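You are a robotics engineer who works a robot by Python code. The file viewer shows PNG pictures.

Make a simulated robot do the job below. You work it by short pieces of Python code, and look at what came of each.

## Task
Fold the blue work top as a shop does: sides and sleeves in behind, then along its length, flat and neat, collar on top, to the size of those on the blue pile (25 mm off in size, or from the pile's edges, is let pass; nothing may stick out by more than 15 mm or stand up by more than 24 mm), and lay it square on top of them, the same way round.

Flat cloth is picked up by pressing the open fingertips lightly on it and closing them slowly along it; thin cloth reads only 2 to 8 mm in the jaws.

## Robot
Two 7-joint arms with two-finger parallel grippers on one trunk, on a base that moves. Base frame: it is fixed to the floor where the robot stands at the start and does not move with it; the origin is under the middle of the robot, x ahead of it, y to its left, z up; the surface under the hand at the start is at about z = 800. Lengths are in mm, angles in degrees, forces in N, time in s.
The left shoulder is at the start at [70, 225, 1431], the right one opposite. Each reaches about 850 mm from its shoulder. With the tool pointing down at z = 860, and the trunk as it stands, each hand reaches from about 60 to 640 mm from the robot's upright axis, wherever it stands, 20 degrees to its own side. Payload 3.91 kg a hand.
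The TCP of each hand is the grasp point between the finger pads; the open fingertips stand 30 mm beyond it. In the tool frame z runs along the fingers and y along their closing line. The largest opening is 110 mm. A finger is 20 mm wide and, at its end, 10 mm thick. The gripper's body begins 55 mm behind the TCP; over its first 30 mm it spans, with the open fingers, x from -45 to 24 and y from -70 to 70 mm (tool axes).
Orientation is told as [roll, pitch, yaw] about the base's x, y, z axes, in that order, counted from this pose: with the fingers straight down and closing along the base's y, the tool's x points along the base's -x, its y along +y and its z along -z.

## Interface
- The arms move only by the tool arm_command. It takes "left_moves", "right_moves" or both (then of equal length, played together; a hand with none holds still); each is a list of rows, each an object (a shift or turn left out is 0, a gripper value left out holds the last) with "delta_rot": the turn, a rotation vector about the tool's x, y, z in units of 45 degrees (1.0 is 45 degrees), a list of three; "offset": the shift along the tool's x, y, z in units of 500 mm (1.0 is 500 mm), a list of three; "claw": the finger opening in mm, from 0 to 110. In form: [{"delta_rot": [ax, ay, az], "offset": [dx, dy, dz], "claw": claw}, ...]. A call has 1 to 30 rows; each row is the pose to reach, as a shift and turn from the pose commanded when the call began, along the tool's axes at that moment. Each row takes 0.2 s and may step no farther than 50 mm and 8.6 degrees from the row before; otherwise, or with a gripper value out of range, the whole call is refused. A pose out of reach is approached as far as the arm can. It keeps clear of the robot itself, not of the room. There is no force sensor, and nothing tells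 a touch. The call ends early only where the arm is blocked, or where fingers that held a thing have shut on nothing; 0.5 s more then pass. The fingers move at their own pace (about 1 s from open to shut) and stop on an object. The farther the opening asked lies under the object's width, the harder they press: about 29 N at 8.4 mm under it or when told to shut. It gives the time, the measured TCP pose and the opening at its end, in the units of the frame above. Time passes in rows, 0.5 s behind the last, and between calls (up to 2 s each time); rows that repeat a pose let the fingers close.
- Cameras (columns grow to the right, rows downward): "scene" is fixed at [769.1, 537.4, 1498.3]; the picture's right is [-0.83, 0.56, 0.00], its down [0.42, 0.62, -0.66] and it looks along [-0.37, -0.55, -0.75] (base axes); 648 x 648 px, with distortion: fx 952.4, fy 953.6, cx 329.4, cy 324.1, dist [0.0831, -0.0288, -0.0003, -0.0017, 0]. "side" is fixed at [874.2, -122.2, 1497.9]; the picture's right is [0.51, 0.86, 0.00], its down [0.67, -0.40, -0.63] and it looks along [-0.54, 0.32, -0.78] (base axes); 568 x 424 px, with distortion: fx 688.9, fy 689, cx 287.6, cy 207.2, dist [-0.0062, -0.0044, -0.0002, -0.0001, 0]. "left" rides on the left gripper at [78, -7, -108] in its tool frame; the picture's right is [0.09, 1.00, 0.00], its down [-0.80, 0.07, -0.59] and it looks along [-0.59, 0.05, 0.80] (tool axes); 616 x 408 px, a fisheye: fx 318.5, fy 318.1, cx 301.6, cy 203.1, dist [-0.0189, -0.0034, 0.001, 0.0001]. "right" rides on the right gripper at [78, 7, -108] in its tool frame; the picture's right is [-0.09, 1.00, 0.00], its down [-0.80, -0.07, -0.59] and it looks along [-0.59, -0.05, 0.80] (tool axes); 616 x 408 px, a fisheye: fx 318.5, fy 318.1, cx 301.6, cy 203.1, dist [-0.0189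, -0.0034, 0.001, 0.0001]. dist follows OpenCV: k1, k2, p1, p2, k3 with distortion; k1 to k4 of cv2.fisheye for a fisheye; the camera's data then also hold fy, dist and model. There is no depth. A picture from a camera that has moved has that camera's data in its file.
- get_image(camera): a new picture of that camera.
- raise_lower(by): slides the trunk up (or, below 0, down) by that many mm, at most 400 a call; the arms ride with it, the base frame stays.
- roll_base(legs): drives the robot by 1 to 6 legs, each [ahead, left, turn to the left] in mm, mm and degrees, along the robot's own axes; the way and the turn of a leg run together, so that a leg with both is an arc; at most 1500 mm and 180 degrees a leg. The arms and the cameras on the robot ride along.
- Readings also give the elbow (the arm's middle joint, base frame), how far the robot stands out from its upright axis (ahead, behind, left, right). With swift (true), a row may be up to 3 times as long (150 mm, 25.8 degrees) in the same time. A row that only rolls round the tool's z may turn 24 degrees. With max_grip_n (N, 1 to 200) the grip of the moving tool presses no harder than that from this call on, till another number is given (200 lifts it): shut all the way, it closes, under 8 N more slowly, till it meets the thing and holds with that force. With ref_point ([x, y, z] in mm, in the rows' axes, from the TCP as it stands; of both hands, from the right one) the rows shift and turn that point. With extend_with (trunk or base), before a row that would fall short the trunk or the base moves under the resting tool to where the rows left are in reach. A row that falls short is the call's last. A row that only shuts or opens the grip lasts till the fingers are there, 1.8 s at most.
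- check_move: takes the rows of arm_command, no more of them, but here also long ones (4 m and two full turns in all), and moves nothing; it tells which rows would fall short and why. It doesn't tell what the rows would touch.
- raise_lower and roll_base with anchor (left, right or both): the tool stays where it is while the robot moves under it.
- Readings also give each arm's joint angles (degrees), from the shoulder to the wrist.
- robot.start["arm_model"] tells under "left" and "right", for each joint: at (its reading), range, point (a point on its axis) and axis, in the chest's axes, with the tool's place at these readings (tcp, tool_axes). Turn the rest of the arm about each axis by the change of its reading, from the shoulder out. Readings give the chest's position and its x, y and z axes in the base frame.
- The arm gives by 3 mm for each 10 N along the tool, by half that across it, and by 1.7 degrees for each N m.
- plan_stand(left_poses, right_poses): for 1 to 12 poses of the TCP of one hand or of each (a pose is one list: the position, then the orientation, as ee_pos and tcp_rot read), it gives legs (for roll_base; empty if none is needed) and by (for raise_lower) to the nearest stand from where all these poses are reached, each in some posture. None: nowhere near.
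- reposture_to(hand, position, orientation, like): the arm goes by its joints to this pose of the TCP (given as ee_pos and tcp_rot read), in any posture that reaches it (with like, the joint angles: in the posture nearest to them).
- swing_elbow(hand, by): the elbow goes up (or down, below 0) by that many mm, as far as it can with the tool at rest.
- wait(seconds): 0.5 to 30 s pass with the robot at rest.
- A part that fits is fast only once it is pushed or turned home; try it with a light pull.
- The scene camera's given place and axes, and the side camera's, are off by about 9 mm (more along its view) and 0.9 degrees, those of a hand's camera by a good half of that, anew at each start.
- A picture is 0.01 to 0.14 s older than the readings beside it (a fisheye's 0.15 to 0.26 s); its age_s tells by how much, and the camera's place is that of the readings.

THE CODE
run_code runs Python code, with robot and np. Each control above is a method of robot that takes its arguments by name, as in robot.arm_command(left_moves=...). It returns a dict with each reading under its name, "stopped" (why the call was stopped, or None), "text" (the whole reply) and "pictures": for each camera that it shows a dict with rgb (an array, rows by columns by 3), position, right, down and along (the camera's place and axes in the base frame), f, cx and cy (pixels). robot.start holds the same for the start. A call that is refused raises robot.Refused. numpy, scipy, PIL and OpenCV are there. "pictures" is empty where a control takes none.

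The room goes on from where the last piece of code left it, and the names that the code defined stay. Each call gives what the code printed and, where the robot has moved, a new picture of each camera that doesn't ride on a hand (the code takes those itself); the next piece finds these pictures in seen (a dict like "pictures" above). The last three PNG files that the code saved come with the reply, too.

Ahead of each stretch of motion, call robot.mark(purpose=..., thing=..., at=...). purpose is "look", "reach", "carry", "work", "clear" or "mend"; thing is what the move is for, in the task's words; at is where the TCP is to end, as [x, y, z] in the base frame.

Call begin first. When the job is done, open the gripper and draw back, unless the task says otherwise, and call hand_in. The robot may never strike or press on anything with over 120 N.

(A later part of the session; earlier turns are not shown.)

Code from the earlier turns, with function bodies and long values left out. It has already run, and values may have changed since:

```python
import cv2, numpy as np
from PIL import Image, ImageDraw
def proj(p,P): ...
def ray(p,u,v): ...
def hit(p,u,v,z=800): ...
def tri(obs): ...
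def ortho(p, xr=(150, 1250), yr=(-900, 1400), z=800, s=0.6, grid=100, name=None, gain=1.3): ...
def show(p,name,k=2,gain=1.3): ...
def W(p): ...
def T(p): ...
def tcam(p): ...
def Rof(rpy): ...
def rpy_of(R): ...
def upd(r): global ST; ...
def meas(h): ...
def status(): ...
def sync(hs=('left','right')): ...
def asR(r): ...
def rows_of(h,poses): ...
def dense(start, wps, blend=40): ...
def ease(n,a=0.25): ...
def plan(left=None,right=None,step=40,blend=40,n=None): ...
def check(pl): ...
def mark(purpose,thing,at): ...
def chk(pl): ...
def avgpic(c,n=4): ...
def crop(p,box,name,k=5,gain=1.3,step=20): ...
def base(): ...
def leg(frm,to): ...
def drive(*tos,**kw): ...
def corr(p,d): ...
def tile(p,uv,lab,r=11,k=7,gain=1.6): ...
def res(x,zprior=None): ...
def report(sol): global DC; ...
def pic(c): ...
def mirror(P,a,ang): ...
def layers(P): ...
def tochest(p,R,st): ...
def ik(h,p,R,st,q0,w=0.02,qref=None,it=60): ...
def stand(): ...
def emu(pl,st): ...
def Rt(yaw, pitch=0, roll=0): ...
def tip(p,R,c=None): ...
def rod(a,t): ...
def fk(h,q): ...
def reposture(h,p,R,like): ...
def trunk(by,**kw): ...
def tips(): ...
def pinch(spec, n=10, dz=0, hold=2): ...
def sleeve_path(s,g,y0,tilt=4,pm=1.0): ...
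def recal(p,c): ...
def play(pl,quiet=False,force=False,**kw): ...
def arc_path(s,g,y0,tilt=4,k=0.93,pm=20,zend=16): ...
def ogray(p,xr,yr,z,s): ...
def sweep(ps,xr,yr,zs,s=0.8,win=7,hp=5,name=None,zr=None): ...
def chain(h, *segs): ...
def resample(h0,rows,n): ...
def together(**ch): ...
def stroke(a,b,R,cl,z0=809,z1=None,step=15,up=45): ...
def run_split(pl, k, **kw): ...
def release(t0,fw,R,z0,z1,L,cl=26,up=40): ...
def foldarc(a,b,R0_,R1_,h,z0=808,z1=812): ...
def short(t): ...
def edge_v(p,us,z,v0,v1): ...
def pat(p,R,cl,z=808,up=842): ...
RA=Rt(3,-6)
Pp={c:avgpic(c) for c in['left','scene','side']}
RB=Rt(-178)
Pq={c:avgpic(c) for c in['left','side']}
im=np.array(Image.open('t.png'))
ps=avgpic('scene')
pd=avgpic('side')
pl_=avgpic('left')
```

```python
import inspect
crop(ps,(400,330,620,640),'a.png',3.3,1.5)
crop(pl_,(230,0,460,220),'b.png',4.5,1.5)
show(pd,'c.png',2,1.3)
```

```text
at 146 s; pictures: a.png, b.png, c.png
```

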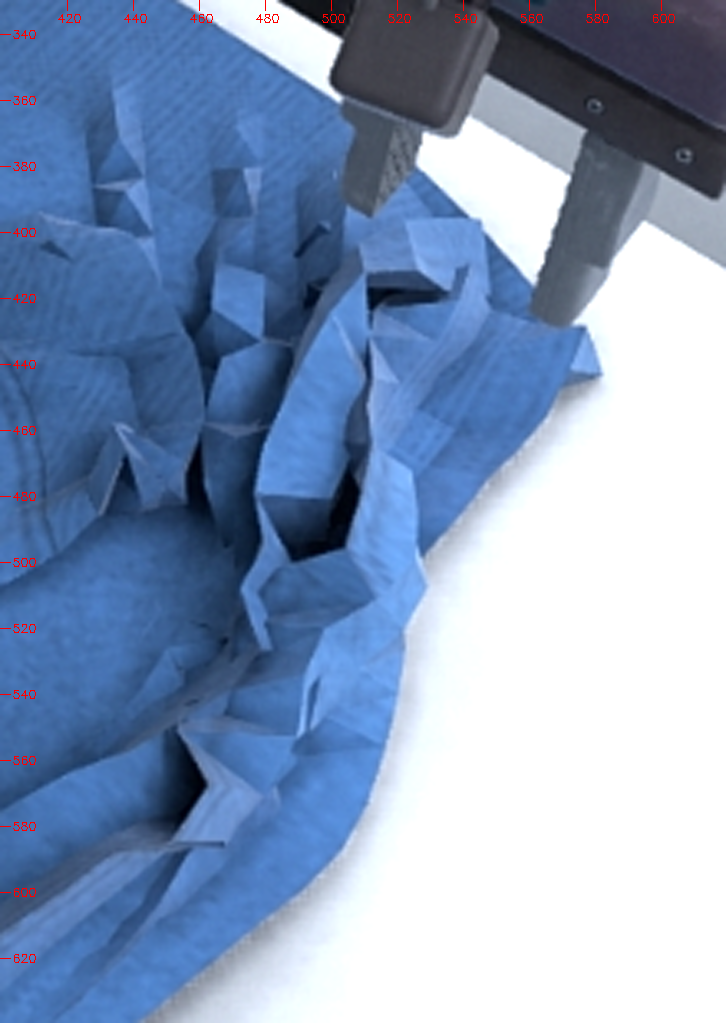

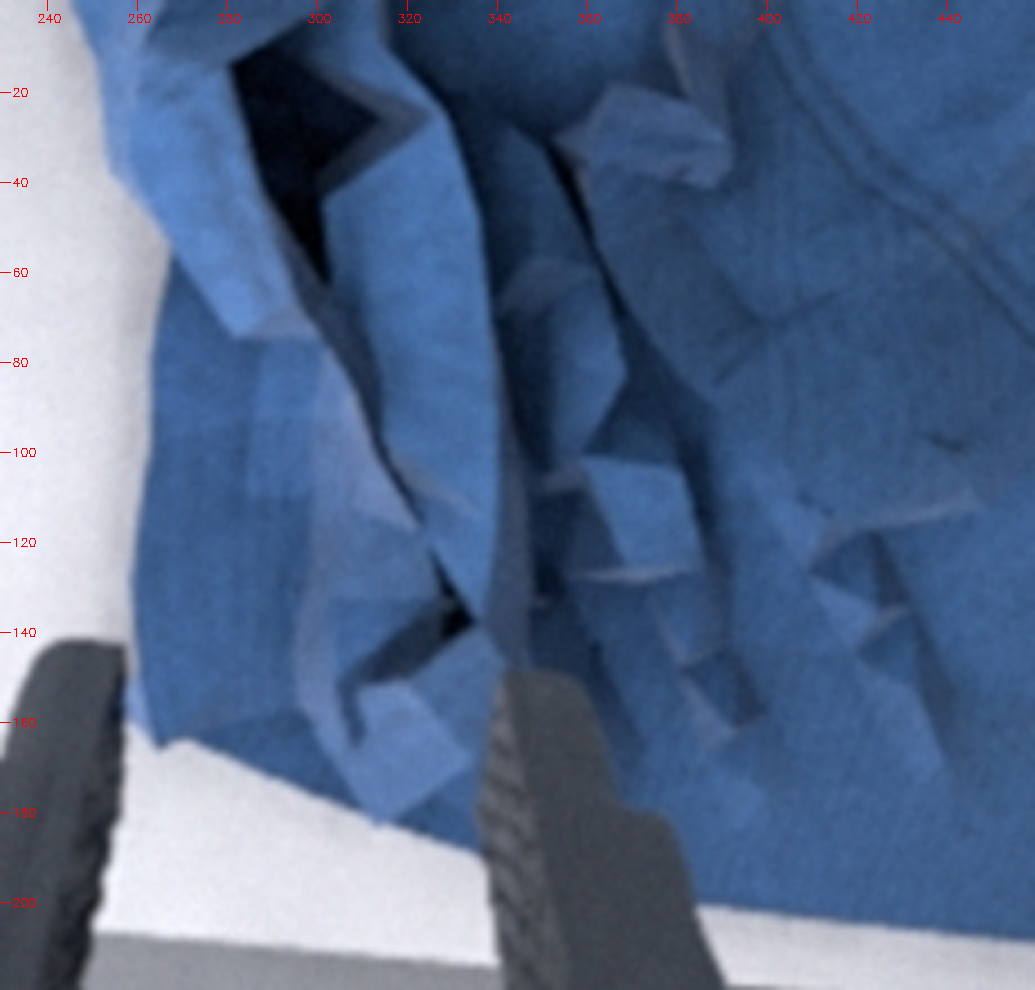

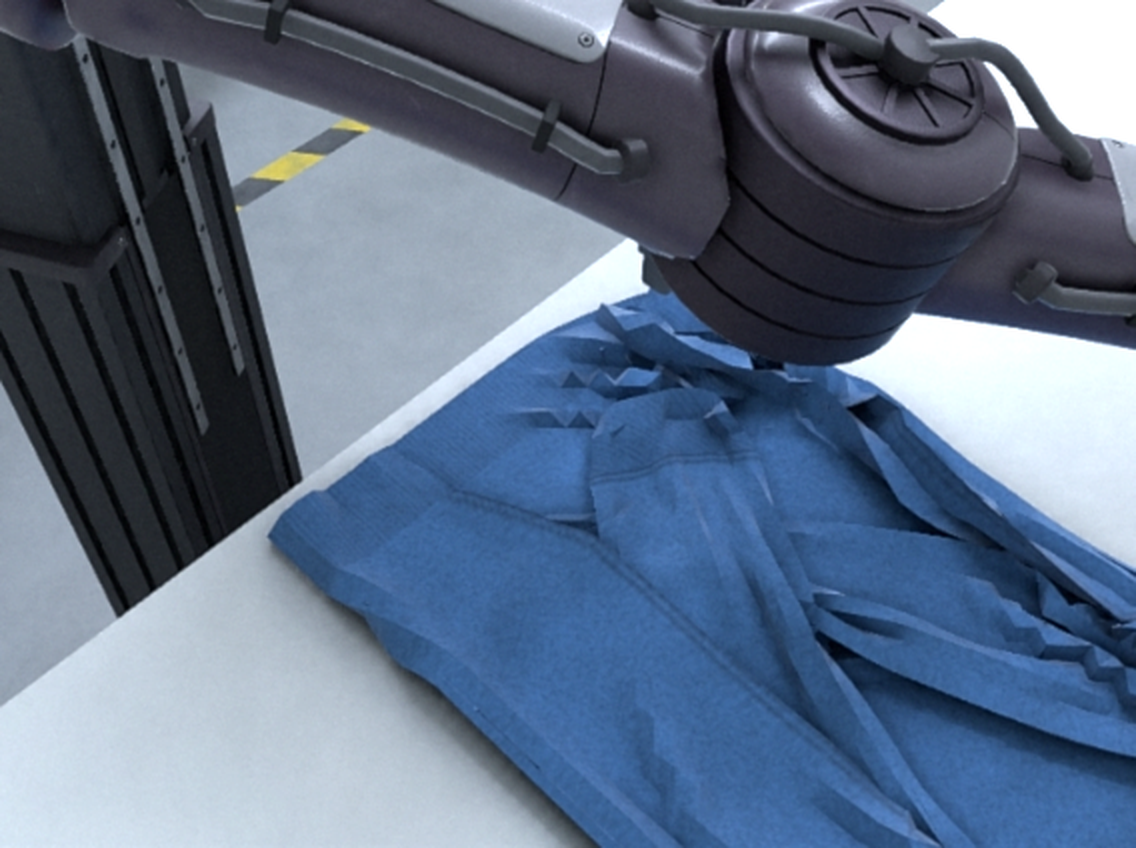

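```python
prs=[((545,396),(313,182)),((522,395.5),(334,169)),((529,415),(319,151.5)),((510,404),(336,139)),((540,409),(308,165)),((576,429),(264,166)),((547,422),(296,158)),
((478,480),(327,25)),((489,499),(282,13)),((524,476),(282,74)),((505,479),(301,43)),((528,508),(255,37)),((503,424),(318,104)),((512,462),(301,75))]
for a,b in prs:
    print(a,b,tri([(ps,*a),(pl_,*b)]))
r=sweep([ps,pl_],(350,520),(40,220),np.arange(798,850,1.0),s=2.5,win=15,hp=9,name='a.png')
```

```text
(545, 396) (313, 182) (array([386.54048906, 139.65774369, 824.86396055]), [array([-2. ,  0.9]), array([-1.5,  2. ])])
(522, 395.5) (334, 169) (array([410.5832314 , 129.50655485, 842.45417026]), [array([-1.2,  0. ]), array([-1.3,  0.7])])
(529, 415) (319, 151.5) (array([412.61694851, 139.65847145, 825.55436034]), [array([-2.4,  0.2]), array([-2.5,  1.5])])
(510, 404) (336, 139) (array([447.53339541, 137.09250954, 875.69246155]), [array([-0.4, -0.1]), array([-0.6,  0.2])])
(540, 409) (308, 165) (array([404.0395885 , 145.33680778, 830.03105483]), [array([-1.3,  0.4]), array([-1.2,  1.2])])
(576, 429) (264, 166) (array([390.70755656, 176.02545091, 814.5294193 ]), [array([-1. ,  0.7]), array([-0.6,  1.2])])
(547, 422) (296, 158) (array([399.87034273, 153.17931272, 813.81450305]), [array([-1. ,  0.4]), array([-0.8,  0.9])])
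(478, 480) (327, 25) (array([499.67365879, 147.07481878, 837.52111803]), [array([-1.3, -0.5]), array([-2. ,  0.3])])
(489, 499) (282, 13) (array([505.97581399, 167.69836343, 837.6968527 ]), [array([5. , 0.7]), array([ 6.5, -2.7])])
(524, 476) (282, 74) (array([463.66469194, 169.14002065, 822.2330001 ]), [array([-1.6, -0. ]), array([-1.8,  1. ])])
(505, 479) (301, 43) (array([486.626397  , 161.47524173, 838.72386947]), [array([-3.6, -0.7]), array([-4.9,  1.6])])
(528, 508) (255, 37) (array([486.26168908, 187.60316152, 821.93160991]), [array([-1.6,  0. ]), array([-1.7,  1. ])])
(503, 424) (318, 104) (array([466.302478  , 146.18744235, 876.43717823]), [array([3.2, 0.4]), array([ 4.8, -2. ])])
(512, 462) (301, 75) (array([467.83508279, 157.83446269, 836.6575979 ]), [array([-1.7, -0.2]), array([-2.1,  0.9])])
at 146 s; pictures: a.png
```

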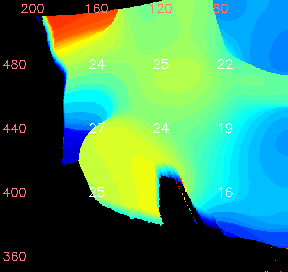

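```python
crop(pd,(255,120,400,230),'a.png',7,1.5,step=10)
for P in [(390,140,825),(412,140,826),(391,176,812),(464,169,822)]:
    print(P, proj(pd,np.array(P,float)), proj(ps,np.array(P,float)), proj(pl_,np.array(P,float)))
r=sweep([ps,pd],(350,520),(20,200),np.arange(798,850,1.0),s=4,win=21,hp=15,name='b.png')
```

```text
(390, 140, 825) [308.82549275 149.15568274] [541.24147615 399.49656407] [311.650023   180.09186854]
(412, 140, 826) [321.03445961 157.00493117] [527.41201028 414.61969276] [315.90883051 154.05952266]
(391, 176, 812) [326.85794997 142.40912872] [574.21064767 431.57375575] [263.74980493 165.16086788]
(464, 169, 822) [365.0126272  167.57846916] [521.94773766 476.30217604] [280.45817584  74.39657948]
at 146 s; pictures: a.png, b.png
```

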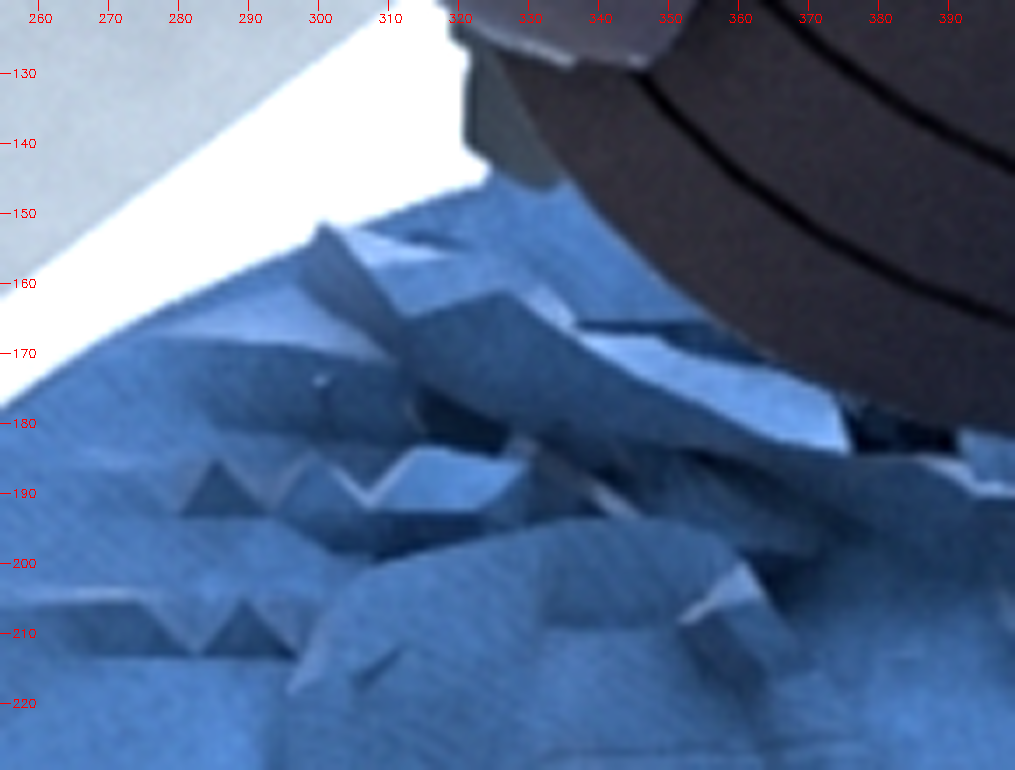

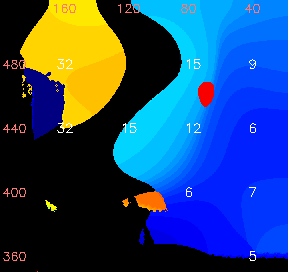

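```python
for a,b,c in [((545,396),(313,182),(300.5,151.5)),((522,395.5),(334,169),(297,159)),((529,415),(319,151.5),(308,157)),((510,404),(336,139),(311,165)),((540,409),(308,165),(308,157)),((503,424),(331,122),(326,161)),((478,480),(327,25),(361,183)),((505,479),(301,43),(375,183))]:
    print(a,np.round(tri([(ps,*a),(pl_,*b),(pd,*c)])[0],1),[np.round(x,1) for x in tri([(ps,*a),(pl_,*b),(pd,*c)])[1]])
```

```text
(545, 396) [378.2 137.4 813.2] [array([-1.3,  1.6]), array([-0.4,  3. ]), array([0.4, 0.3])]
(522, 395.5) [389.3 122.3 813.9] [array([0.3, 0.4]), array([0.2, 6.2]), array([2.3, 2.5])]
(529, 415) [399.4 136.3 811.2] [array([ 0. , -1.7]), array([-1.2,  8.5]), array([3.8, 4.2])]
(510, 404) [414.6 123.8 822.3] [array([-1. ,  4.9]), array([ 3.3, 11.8]), array([3.1, 1.4])]
(540, 409) [389.2 141.2 807.8] [array([-0.4,  2.4]), array([1.3, 3.6]), array([0.7, 0.2])]
(503, 424) [434.7 132.4 833.1] [array([ 3.2, -2.4]), array([2.1, 7.5]), array([4.3, 4.2])]
(478, 480) [491.  143.2 827.3] [array([-0.6, -3.5]), array([ 1.4, 13.7]), array([7.7, 3.5])]
(505, 479) [484.7 159.5 823.8] [array([-6.9,  6.1]), array([-1.5,  1.6]), array([-2.3, -4.2])]
at 146 s; pictures: none, as the robot has not moved
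```

```python
mark('mend','hem corner of the blue work top',(396,134,838))
pl=plan(left=[tip((396,135,835),RB,36)],step=25)
play(pl)
tips()
p2=avgpic('left'); ps2=avgpic('scene')
crop(p2,(220,40,420,220),'a.png',5,1.5)
crop(ps2,(460,340,620,520),'b.png',5,1.5)
```

```text
left [395.1 134.  865.5] [ 1.000e-01  0.000e+00 -1.782e+02] grip 36.9 q [78.2, 19.3, -122.2, 124.4, -65.0, -29.3, -13.1] elbow [ 399.  401. 1237.]
right [850.  149.8 864.9] [ 0.2 -6.   3.1] grip 7.6 q [72.1, 1.4, -90.1, 23.7, -68.6, -10.8, 134.2] elbow [ 638.  -61. 1214.]
t 147.3 base [224.  -28.6] 26.7 chest z 1306.4 stopped None
left tip [395.1 133.9 835.5] cmd err [-0.9 -1.   0.5] grip 36.9
right tip [853.2 150.1 835.1] cmd err [-0.1 -1.   0.5] grip 7.6
at 147 s; pictures: scene, side, a.png, b.png
```

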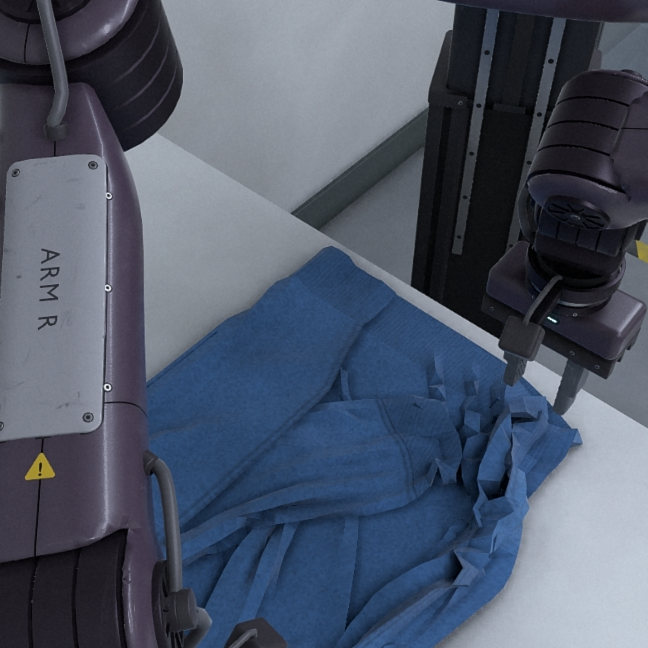

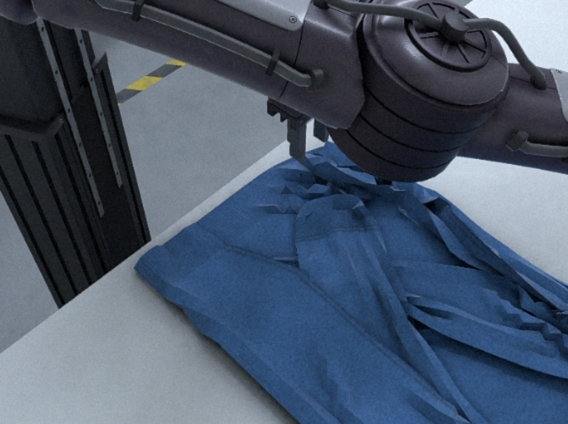

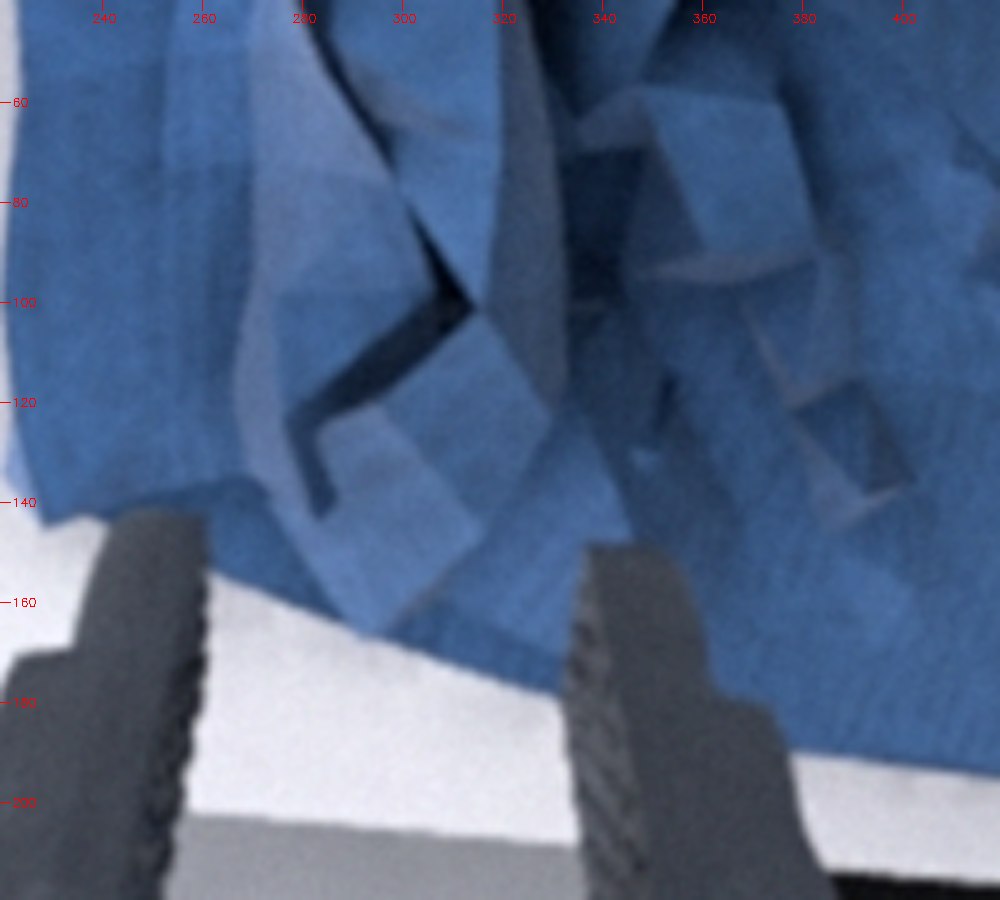

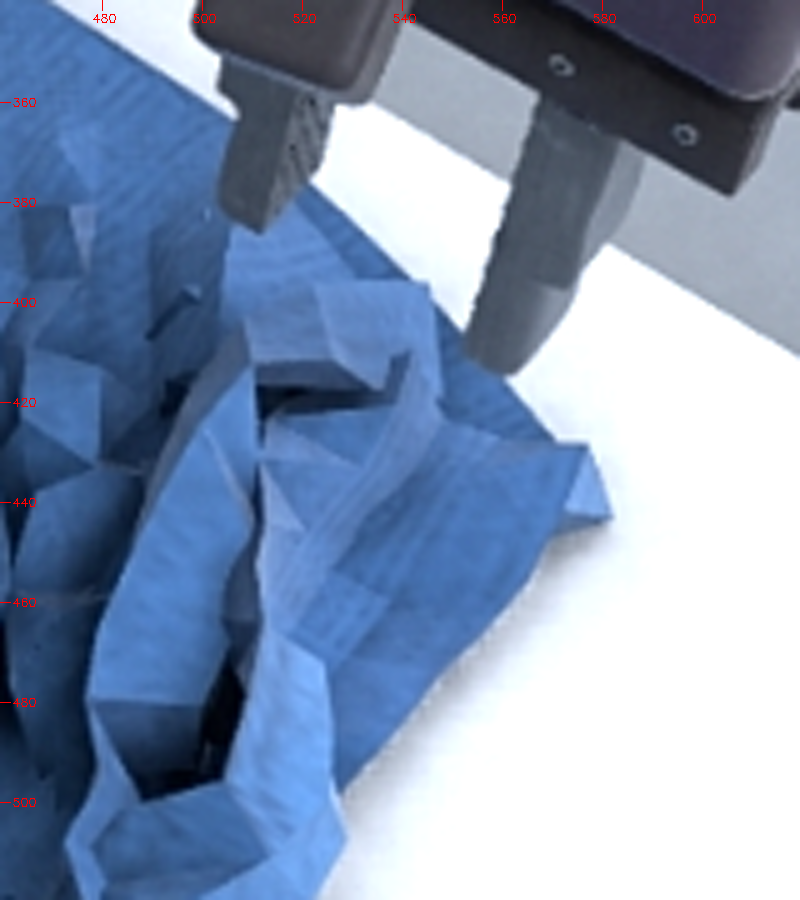

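```python
for px,z in [((330,121),810),((315,146),814),((292,166),813),((314,101),820),((345,146),803)]:
    print(px,hit(p2,*px,z))
mark('mend','hem corner of the blue work top',(396,136,838))
pl=plan(left=[tip((396,136.5,808),RB,36)],step=12)
play(pl,quiet=True)
pl=pinch({'left':+1},n=8,hold=2)
play(pl)
tips()
p2=avgpic('left'); ps2=avgpic('scene')
crop(p2,(200,20,420,220),'a.png',4.5,1.5)
crop(ps2,(440,340,620,540),'b.png',4.5,1.5)
```

```text
(330, 121) [410.46846356 117.93588962 810.        ]
(315, 146) [395.49388142 124.646201   814.        ]
(292, 166) [380.07999364 136.41035228 813.        ]
(314, 101) [424.57436188 129.31621686 820.        ]
(345, 146) [392.43872076 105.10228755 803.        ]
left [396.5 120.1 838.3] [ 0.000e+00 -1.000e-01 -1.782e+02] grip 3.3 q [74.7, 15.6, -124.2, 119.0, -62.1, -31.0, -14.7] elbow [ 407.  385. 1219.]
right [850.1 149.8 864.8] [ 0.2 -6.   3.1] grip 7.6 q [72.1, 1.3, -90.1, 23.5, -68.5, -10.7, 134.2] elbow [ 637.  -60. 1215.]
t 151.1 base [224.  -28.6] 26.7 chest z 1306.9 stopped None
left tip [396.4 120.1 808.3] cmd err [-0.1 -0.9  0.3] grip 3.3
right tip [853.3 150.  835. ] cmd err [ 0.  -1.   0.4] grip 7.6
at 151 s; pictures: scene, side, a.png, b.png
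```

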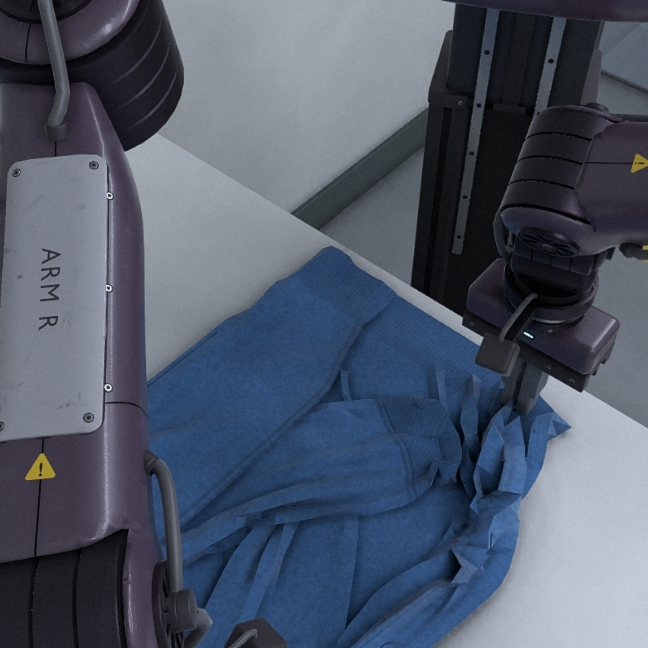

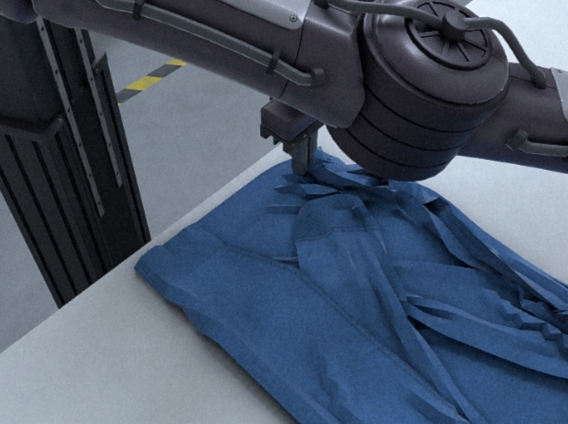

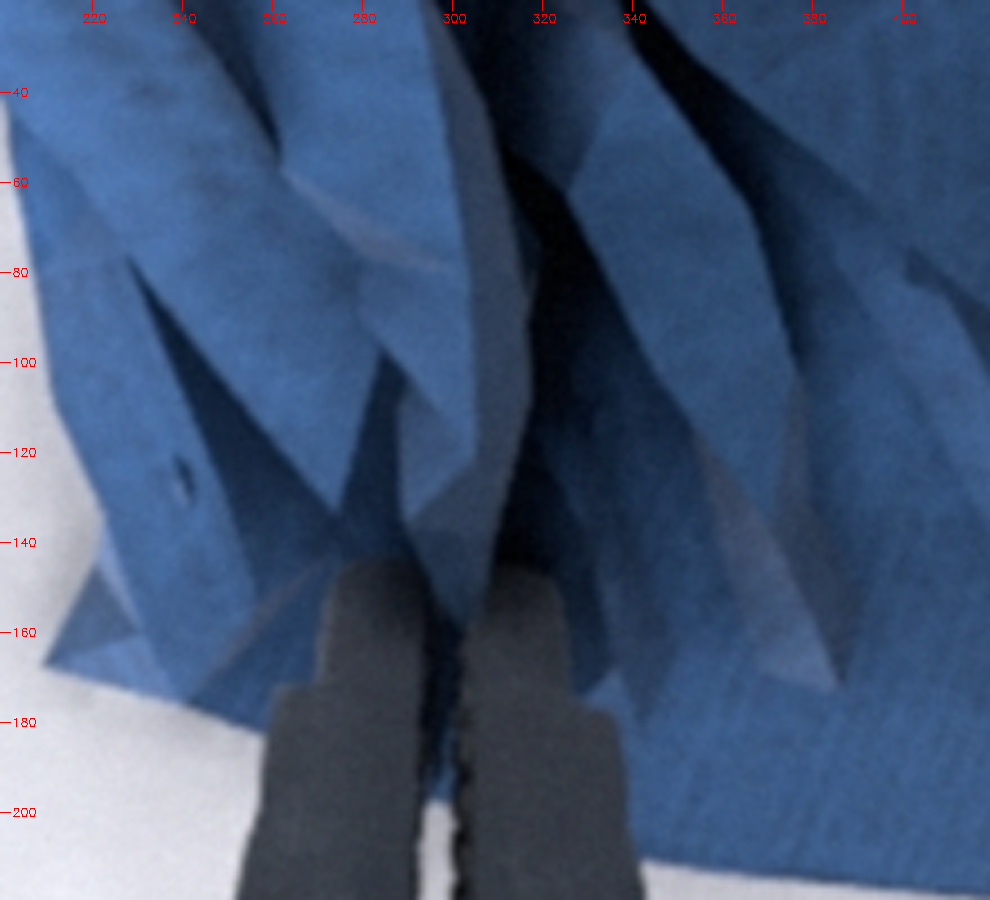

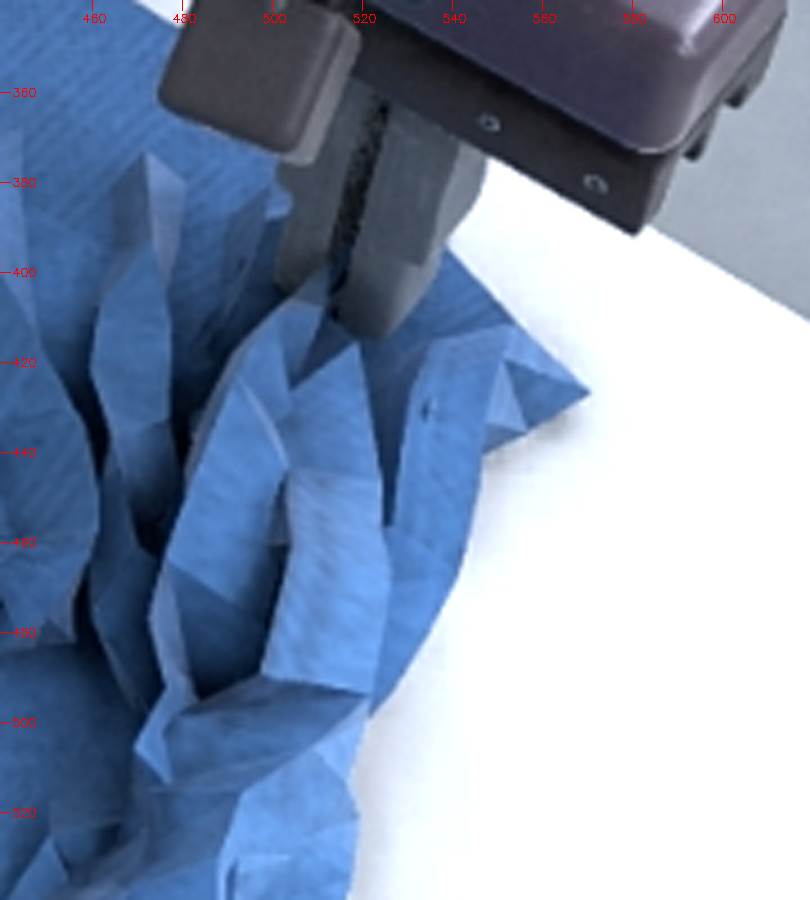

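```python
mark('mend','hem corner of the blue work top',(376,215,852))
pl=plan(left=[tip((392,140,845),RB),tip((382,185,845),RB),tip((376,215,822),RB)],step=22,blend=30)
play(pl)
tips()
p2=avgpic('left'); ps2=avgpic('scene')
show(p2,'a.png',2,1.4)
ortho(ps2,(330,700),(-50,330),806,2.5,50,'b.png',1.5)
```

```text
left [376.1 214.1 851.9] [ 2.000e-01 -1.000e-01 -1.782e+02] grip 3.3 q [79.4, 39.5, -127.3, 126.9, -56.6, -31.9, -34.4] elbow [ 316.  467. 1250.]
right [850.2 150.  864.8] [ 0.2 -6.   3.1] grip 7.6 q [72.1, 1.4, -90.1, 23.7, -68.6, -10.7, 134.2] elbow [ 638.  -61. 1214.]
t 153.2 base [224.1 -28.6] 26.7 chest z 1306.5 stopped None
left tip [376.1 214.  821.9] cmd err [ 0.1 -0.9 -0.1] grip 3.3
right tip [853.3 150.2 835. ] cmd err [ 0.1 -0.9  0.4] grip 7.6
at 153 s; pictures: scene, side, a.png, b.png
```

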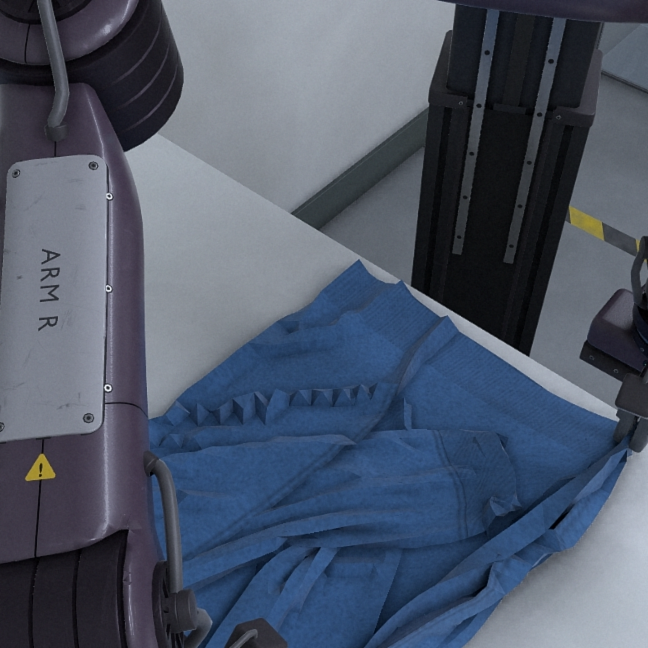

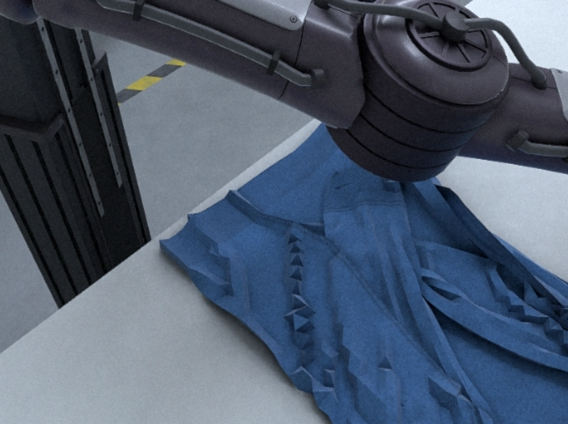

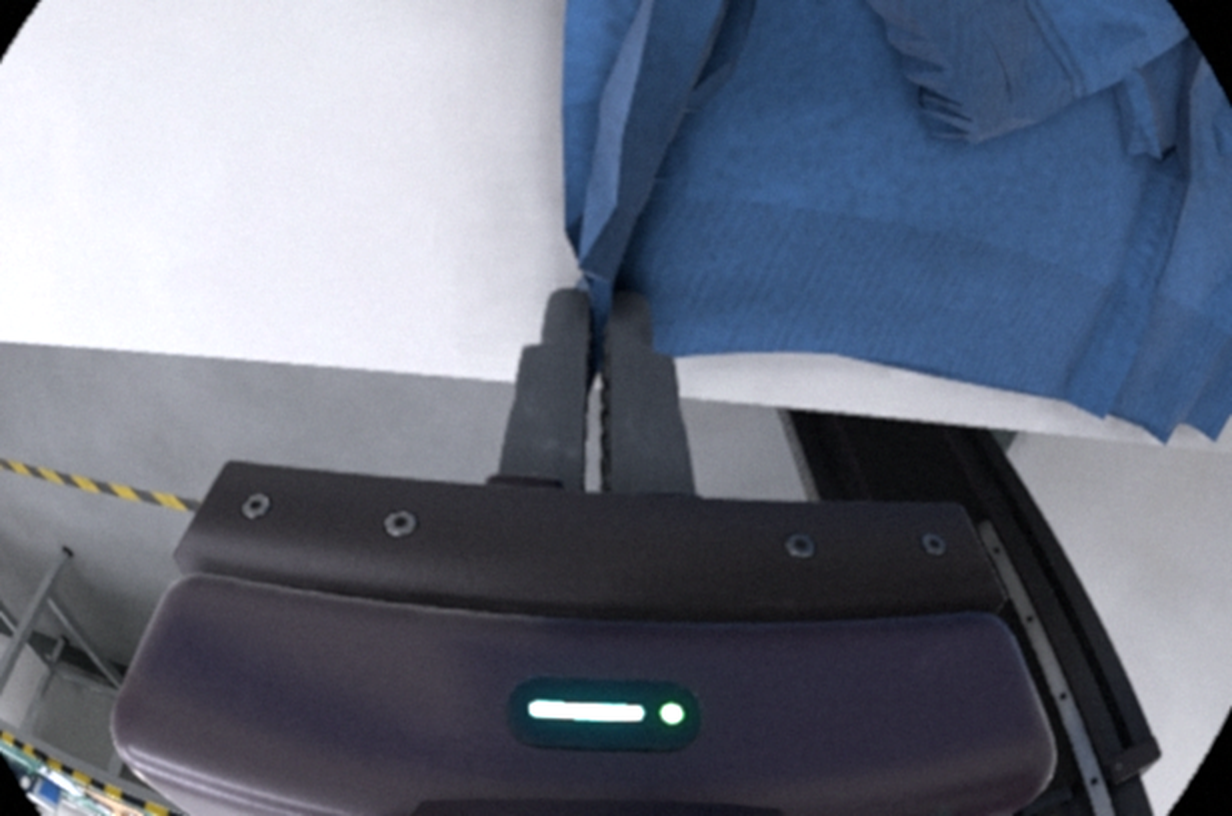

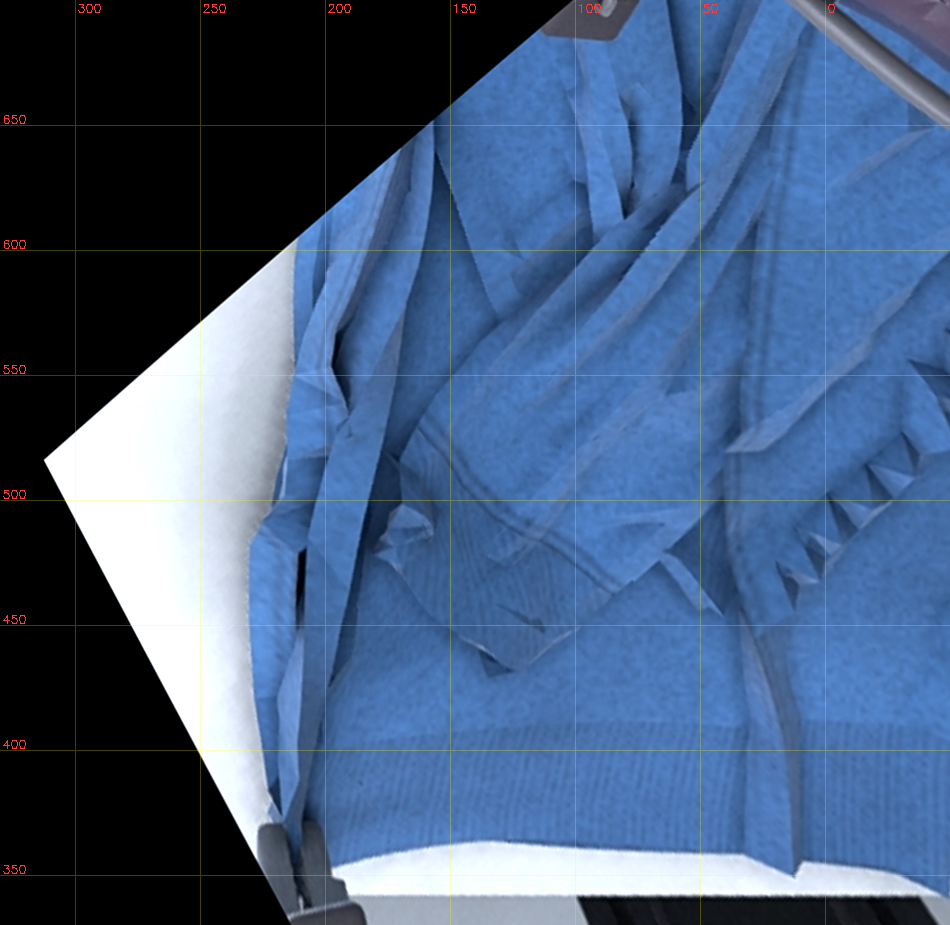

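```python
pd2=avgpic('side'); pr2=avgpic('right')
ortho(ps2,(330,750),(-200,330),806,2,50,'a.png',1.5)
ortho(pd2,(330,820),(-200,330),806,2,50,'b.png',1.5)
show(pr2,'c.png',2,1.4)
```

```text
at 153 s; pictures: a.png, b.png, c.png
```

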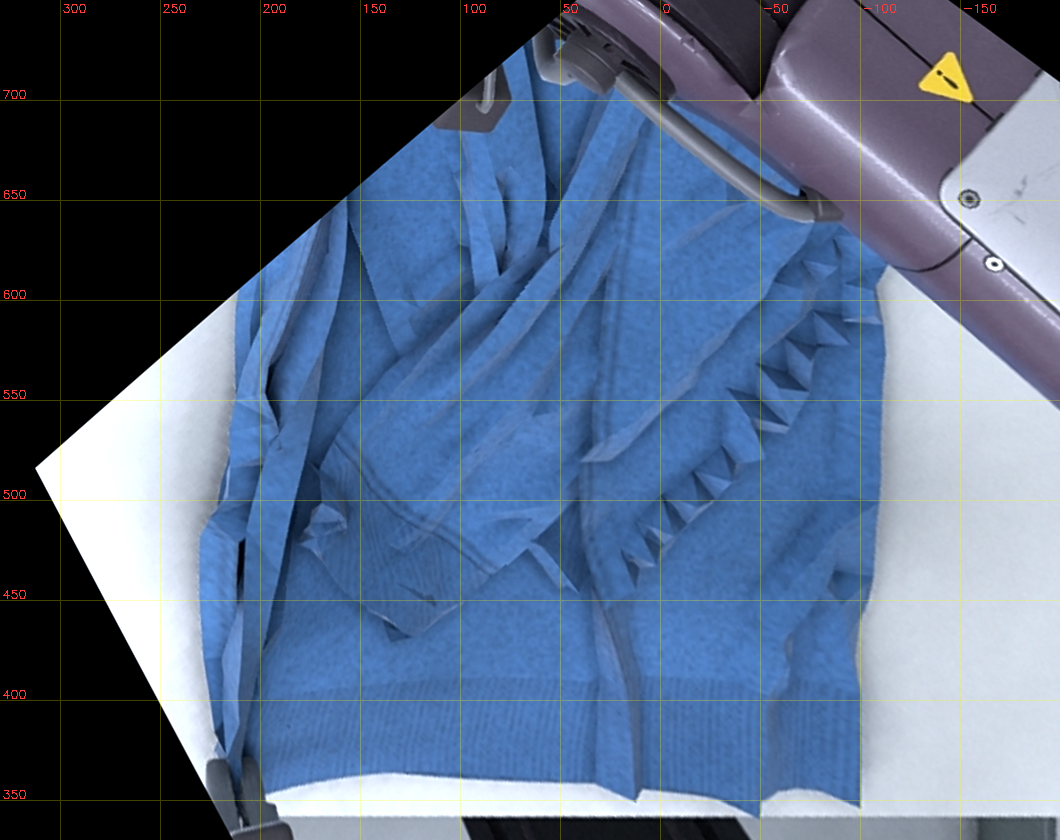

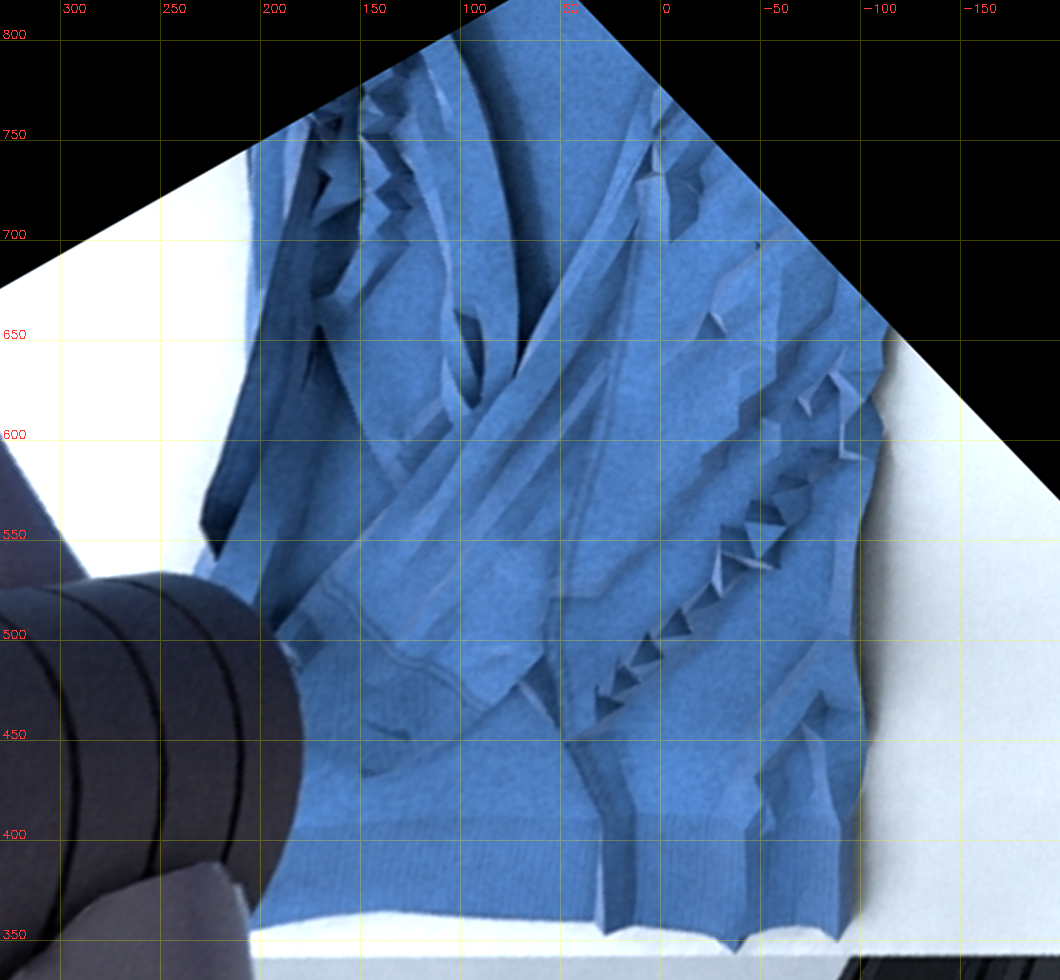

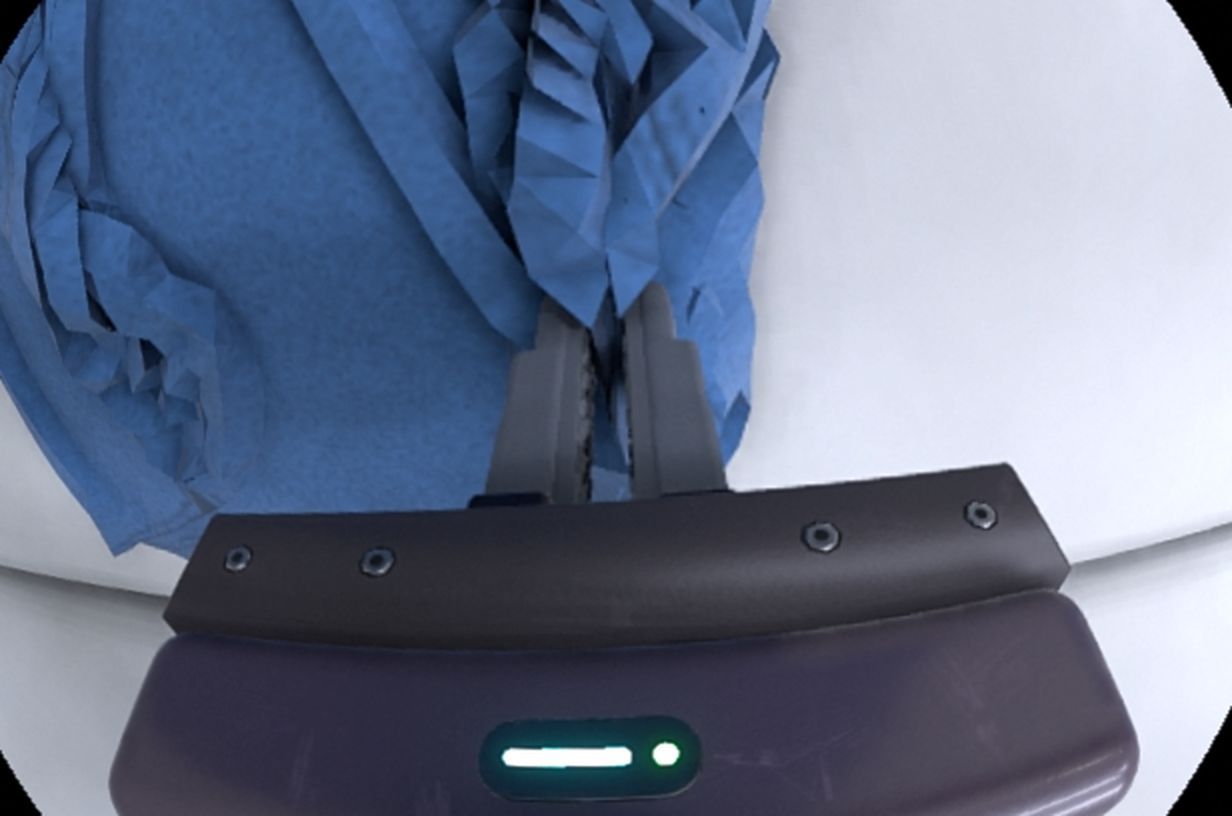

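```python
crop(p2,(240,0,400,210),'a.png',5,1.6)
crop(ps2,(380,380,648,648),'b.png',4,1.6)
crop(pd2,(280,100,568,330),'c.png',4,1.6)
```

```text
at 153 s; pictures: a.png, b.png, c.png
```

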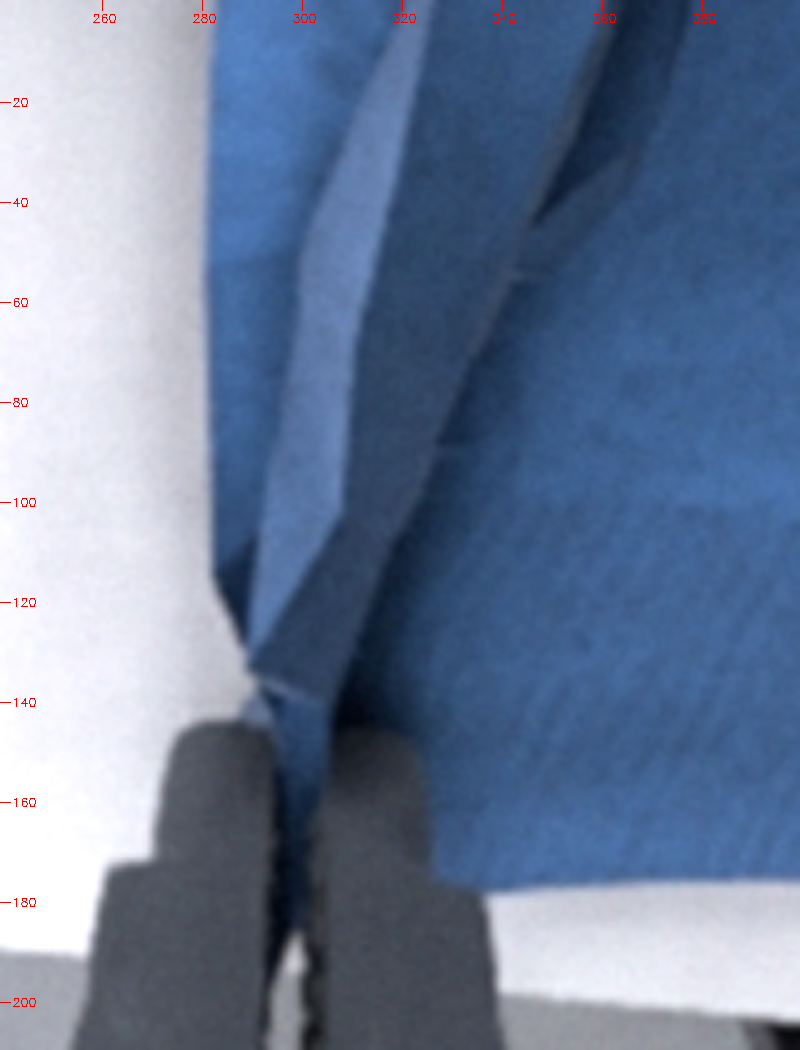

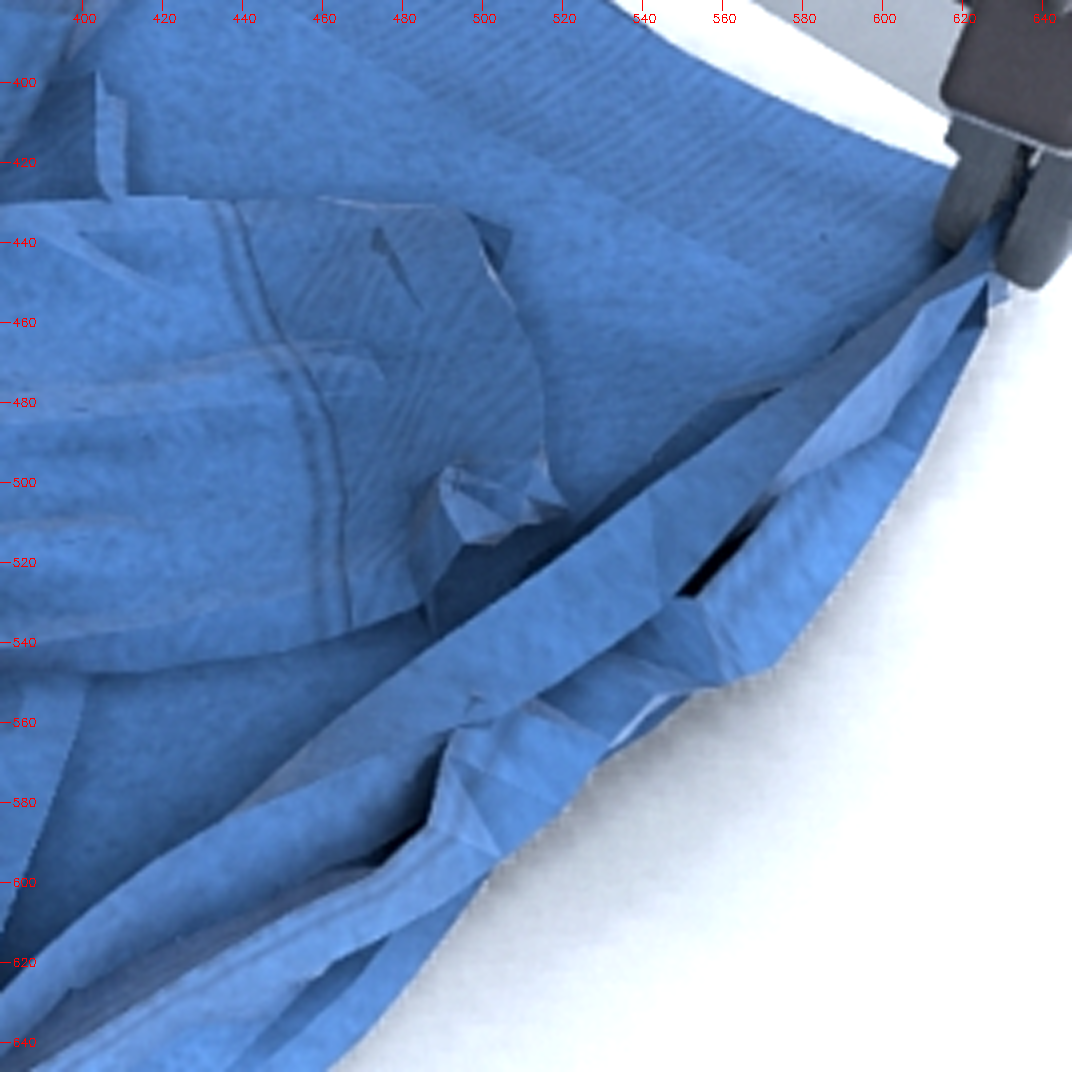

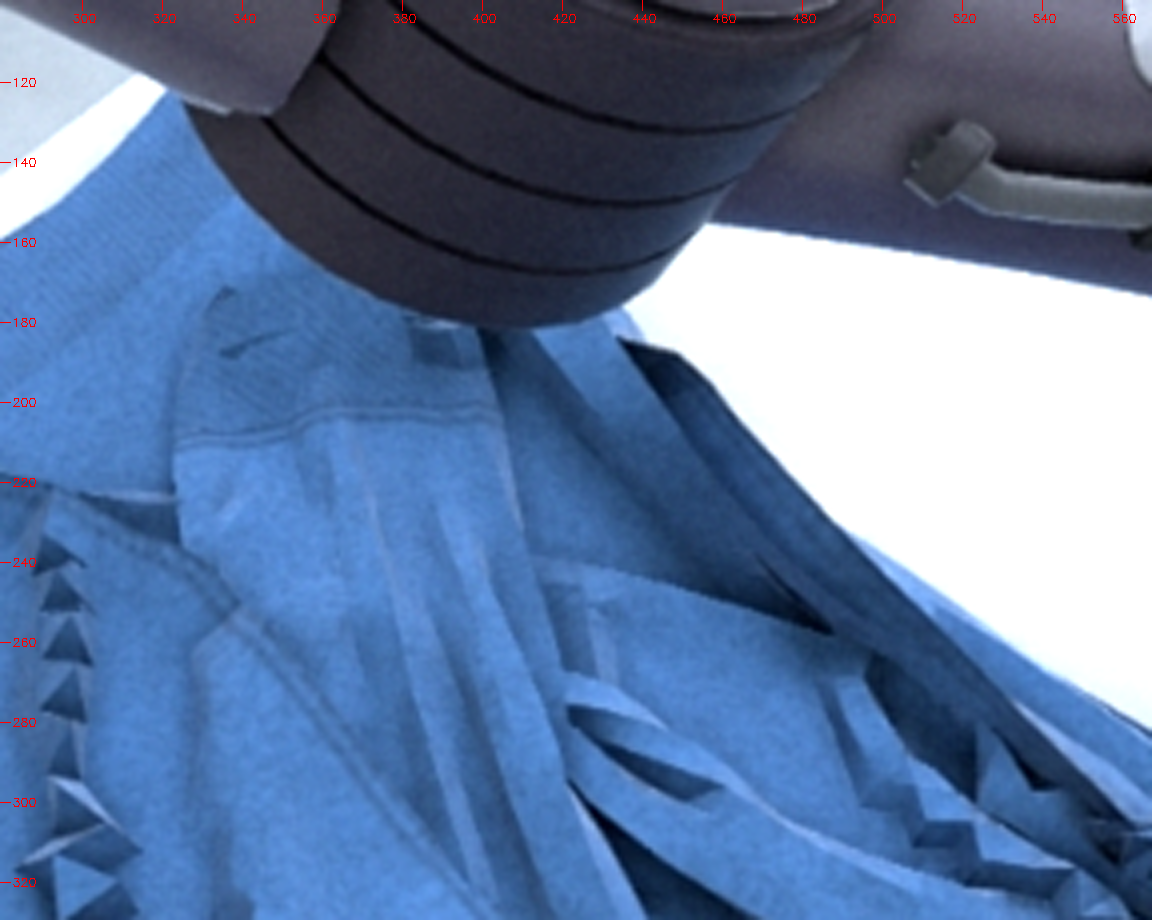

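```python
mark('work','left side of the blue work top',(379,160,900))
pl=plan(left=[tip((377,195,852),RB),tip((379,160,870),RB)],right=[tip((853,140,862),RA),tip((853,122,890),RA)],step=18,blend=25)
play(pl)
tips()
p2=avgpic('left'); ps2=avgpic('scene'); pd2=avgpic('side'); pr2=avgpic('right')
show(p2,'a.png',2,1.4)
crop(ps2,(340,330,648,648),'b.png',3.4,1.6)
show(pr2,'c.png',2,1.4)
```

```text
left [379.3 159.1 900.6] [   0.    -0.2 -178.1] grip 3.3 q [81.2, 27.3, -119.3, 132.9, -69.7, -28.2, -12.3] elbow [ 372.  431. 1255.]
right [848.7 120.2 920.6] [ 0.3 -6.   3.1] grip 7.6 q [75.3, 15.4, -85.1, 47.1, -76.8, -15.7, 142.9] elbow [ 670. -127. 1234.]
t 155.0 base [224.  -28.6] 26.7 chest z 1306.5 stopped None
left tip [379.2 159.  870.6] cmd err [ 0.3 -0.9  0.6] grip 3.3
right tip [851.9 120.6 890.8] cmd err [-1.1 -1.6  0.8] grip 7.6
at 156 s; pictures: scene, side, a.png, b.png, c.png
```

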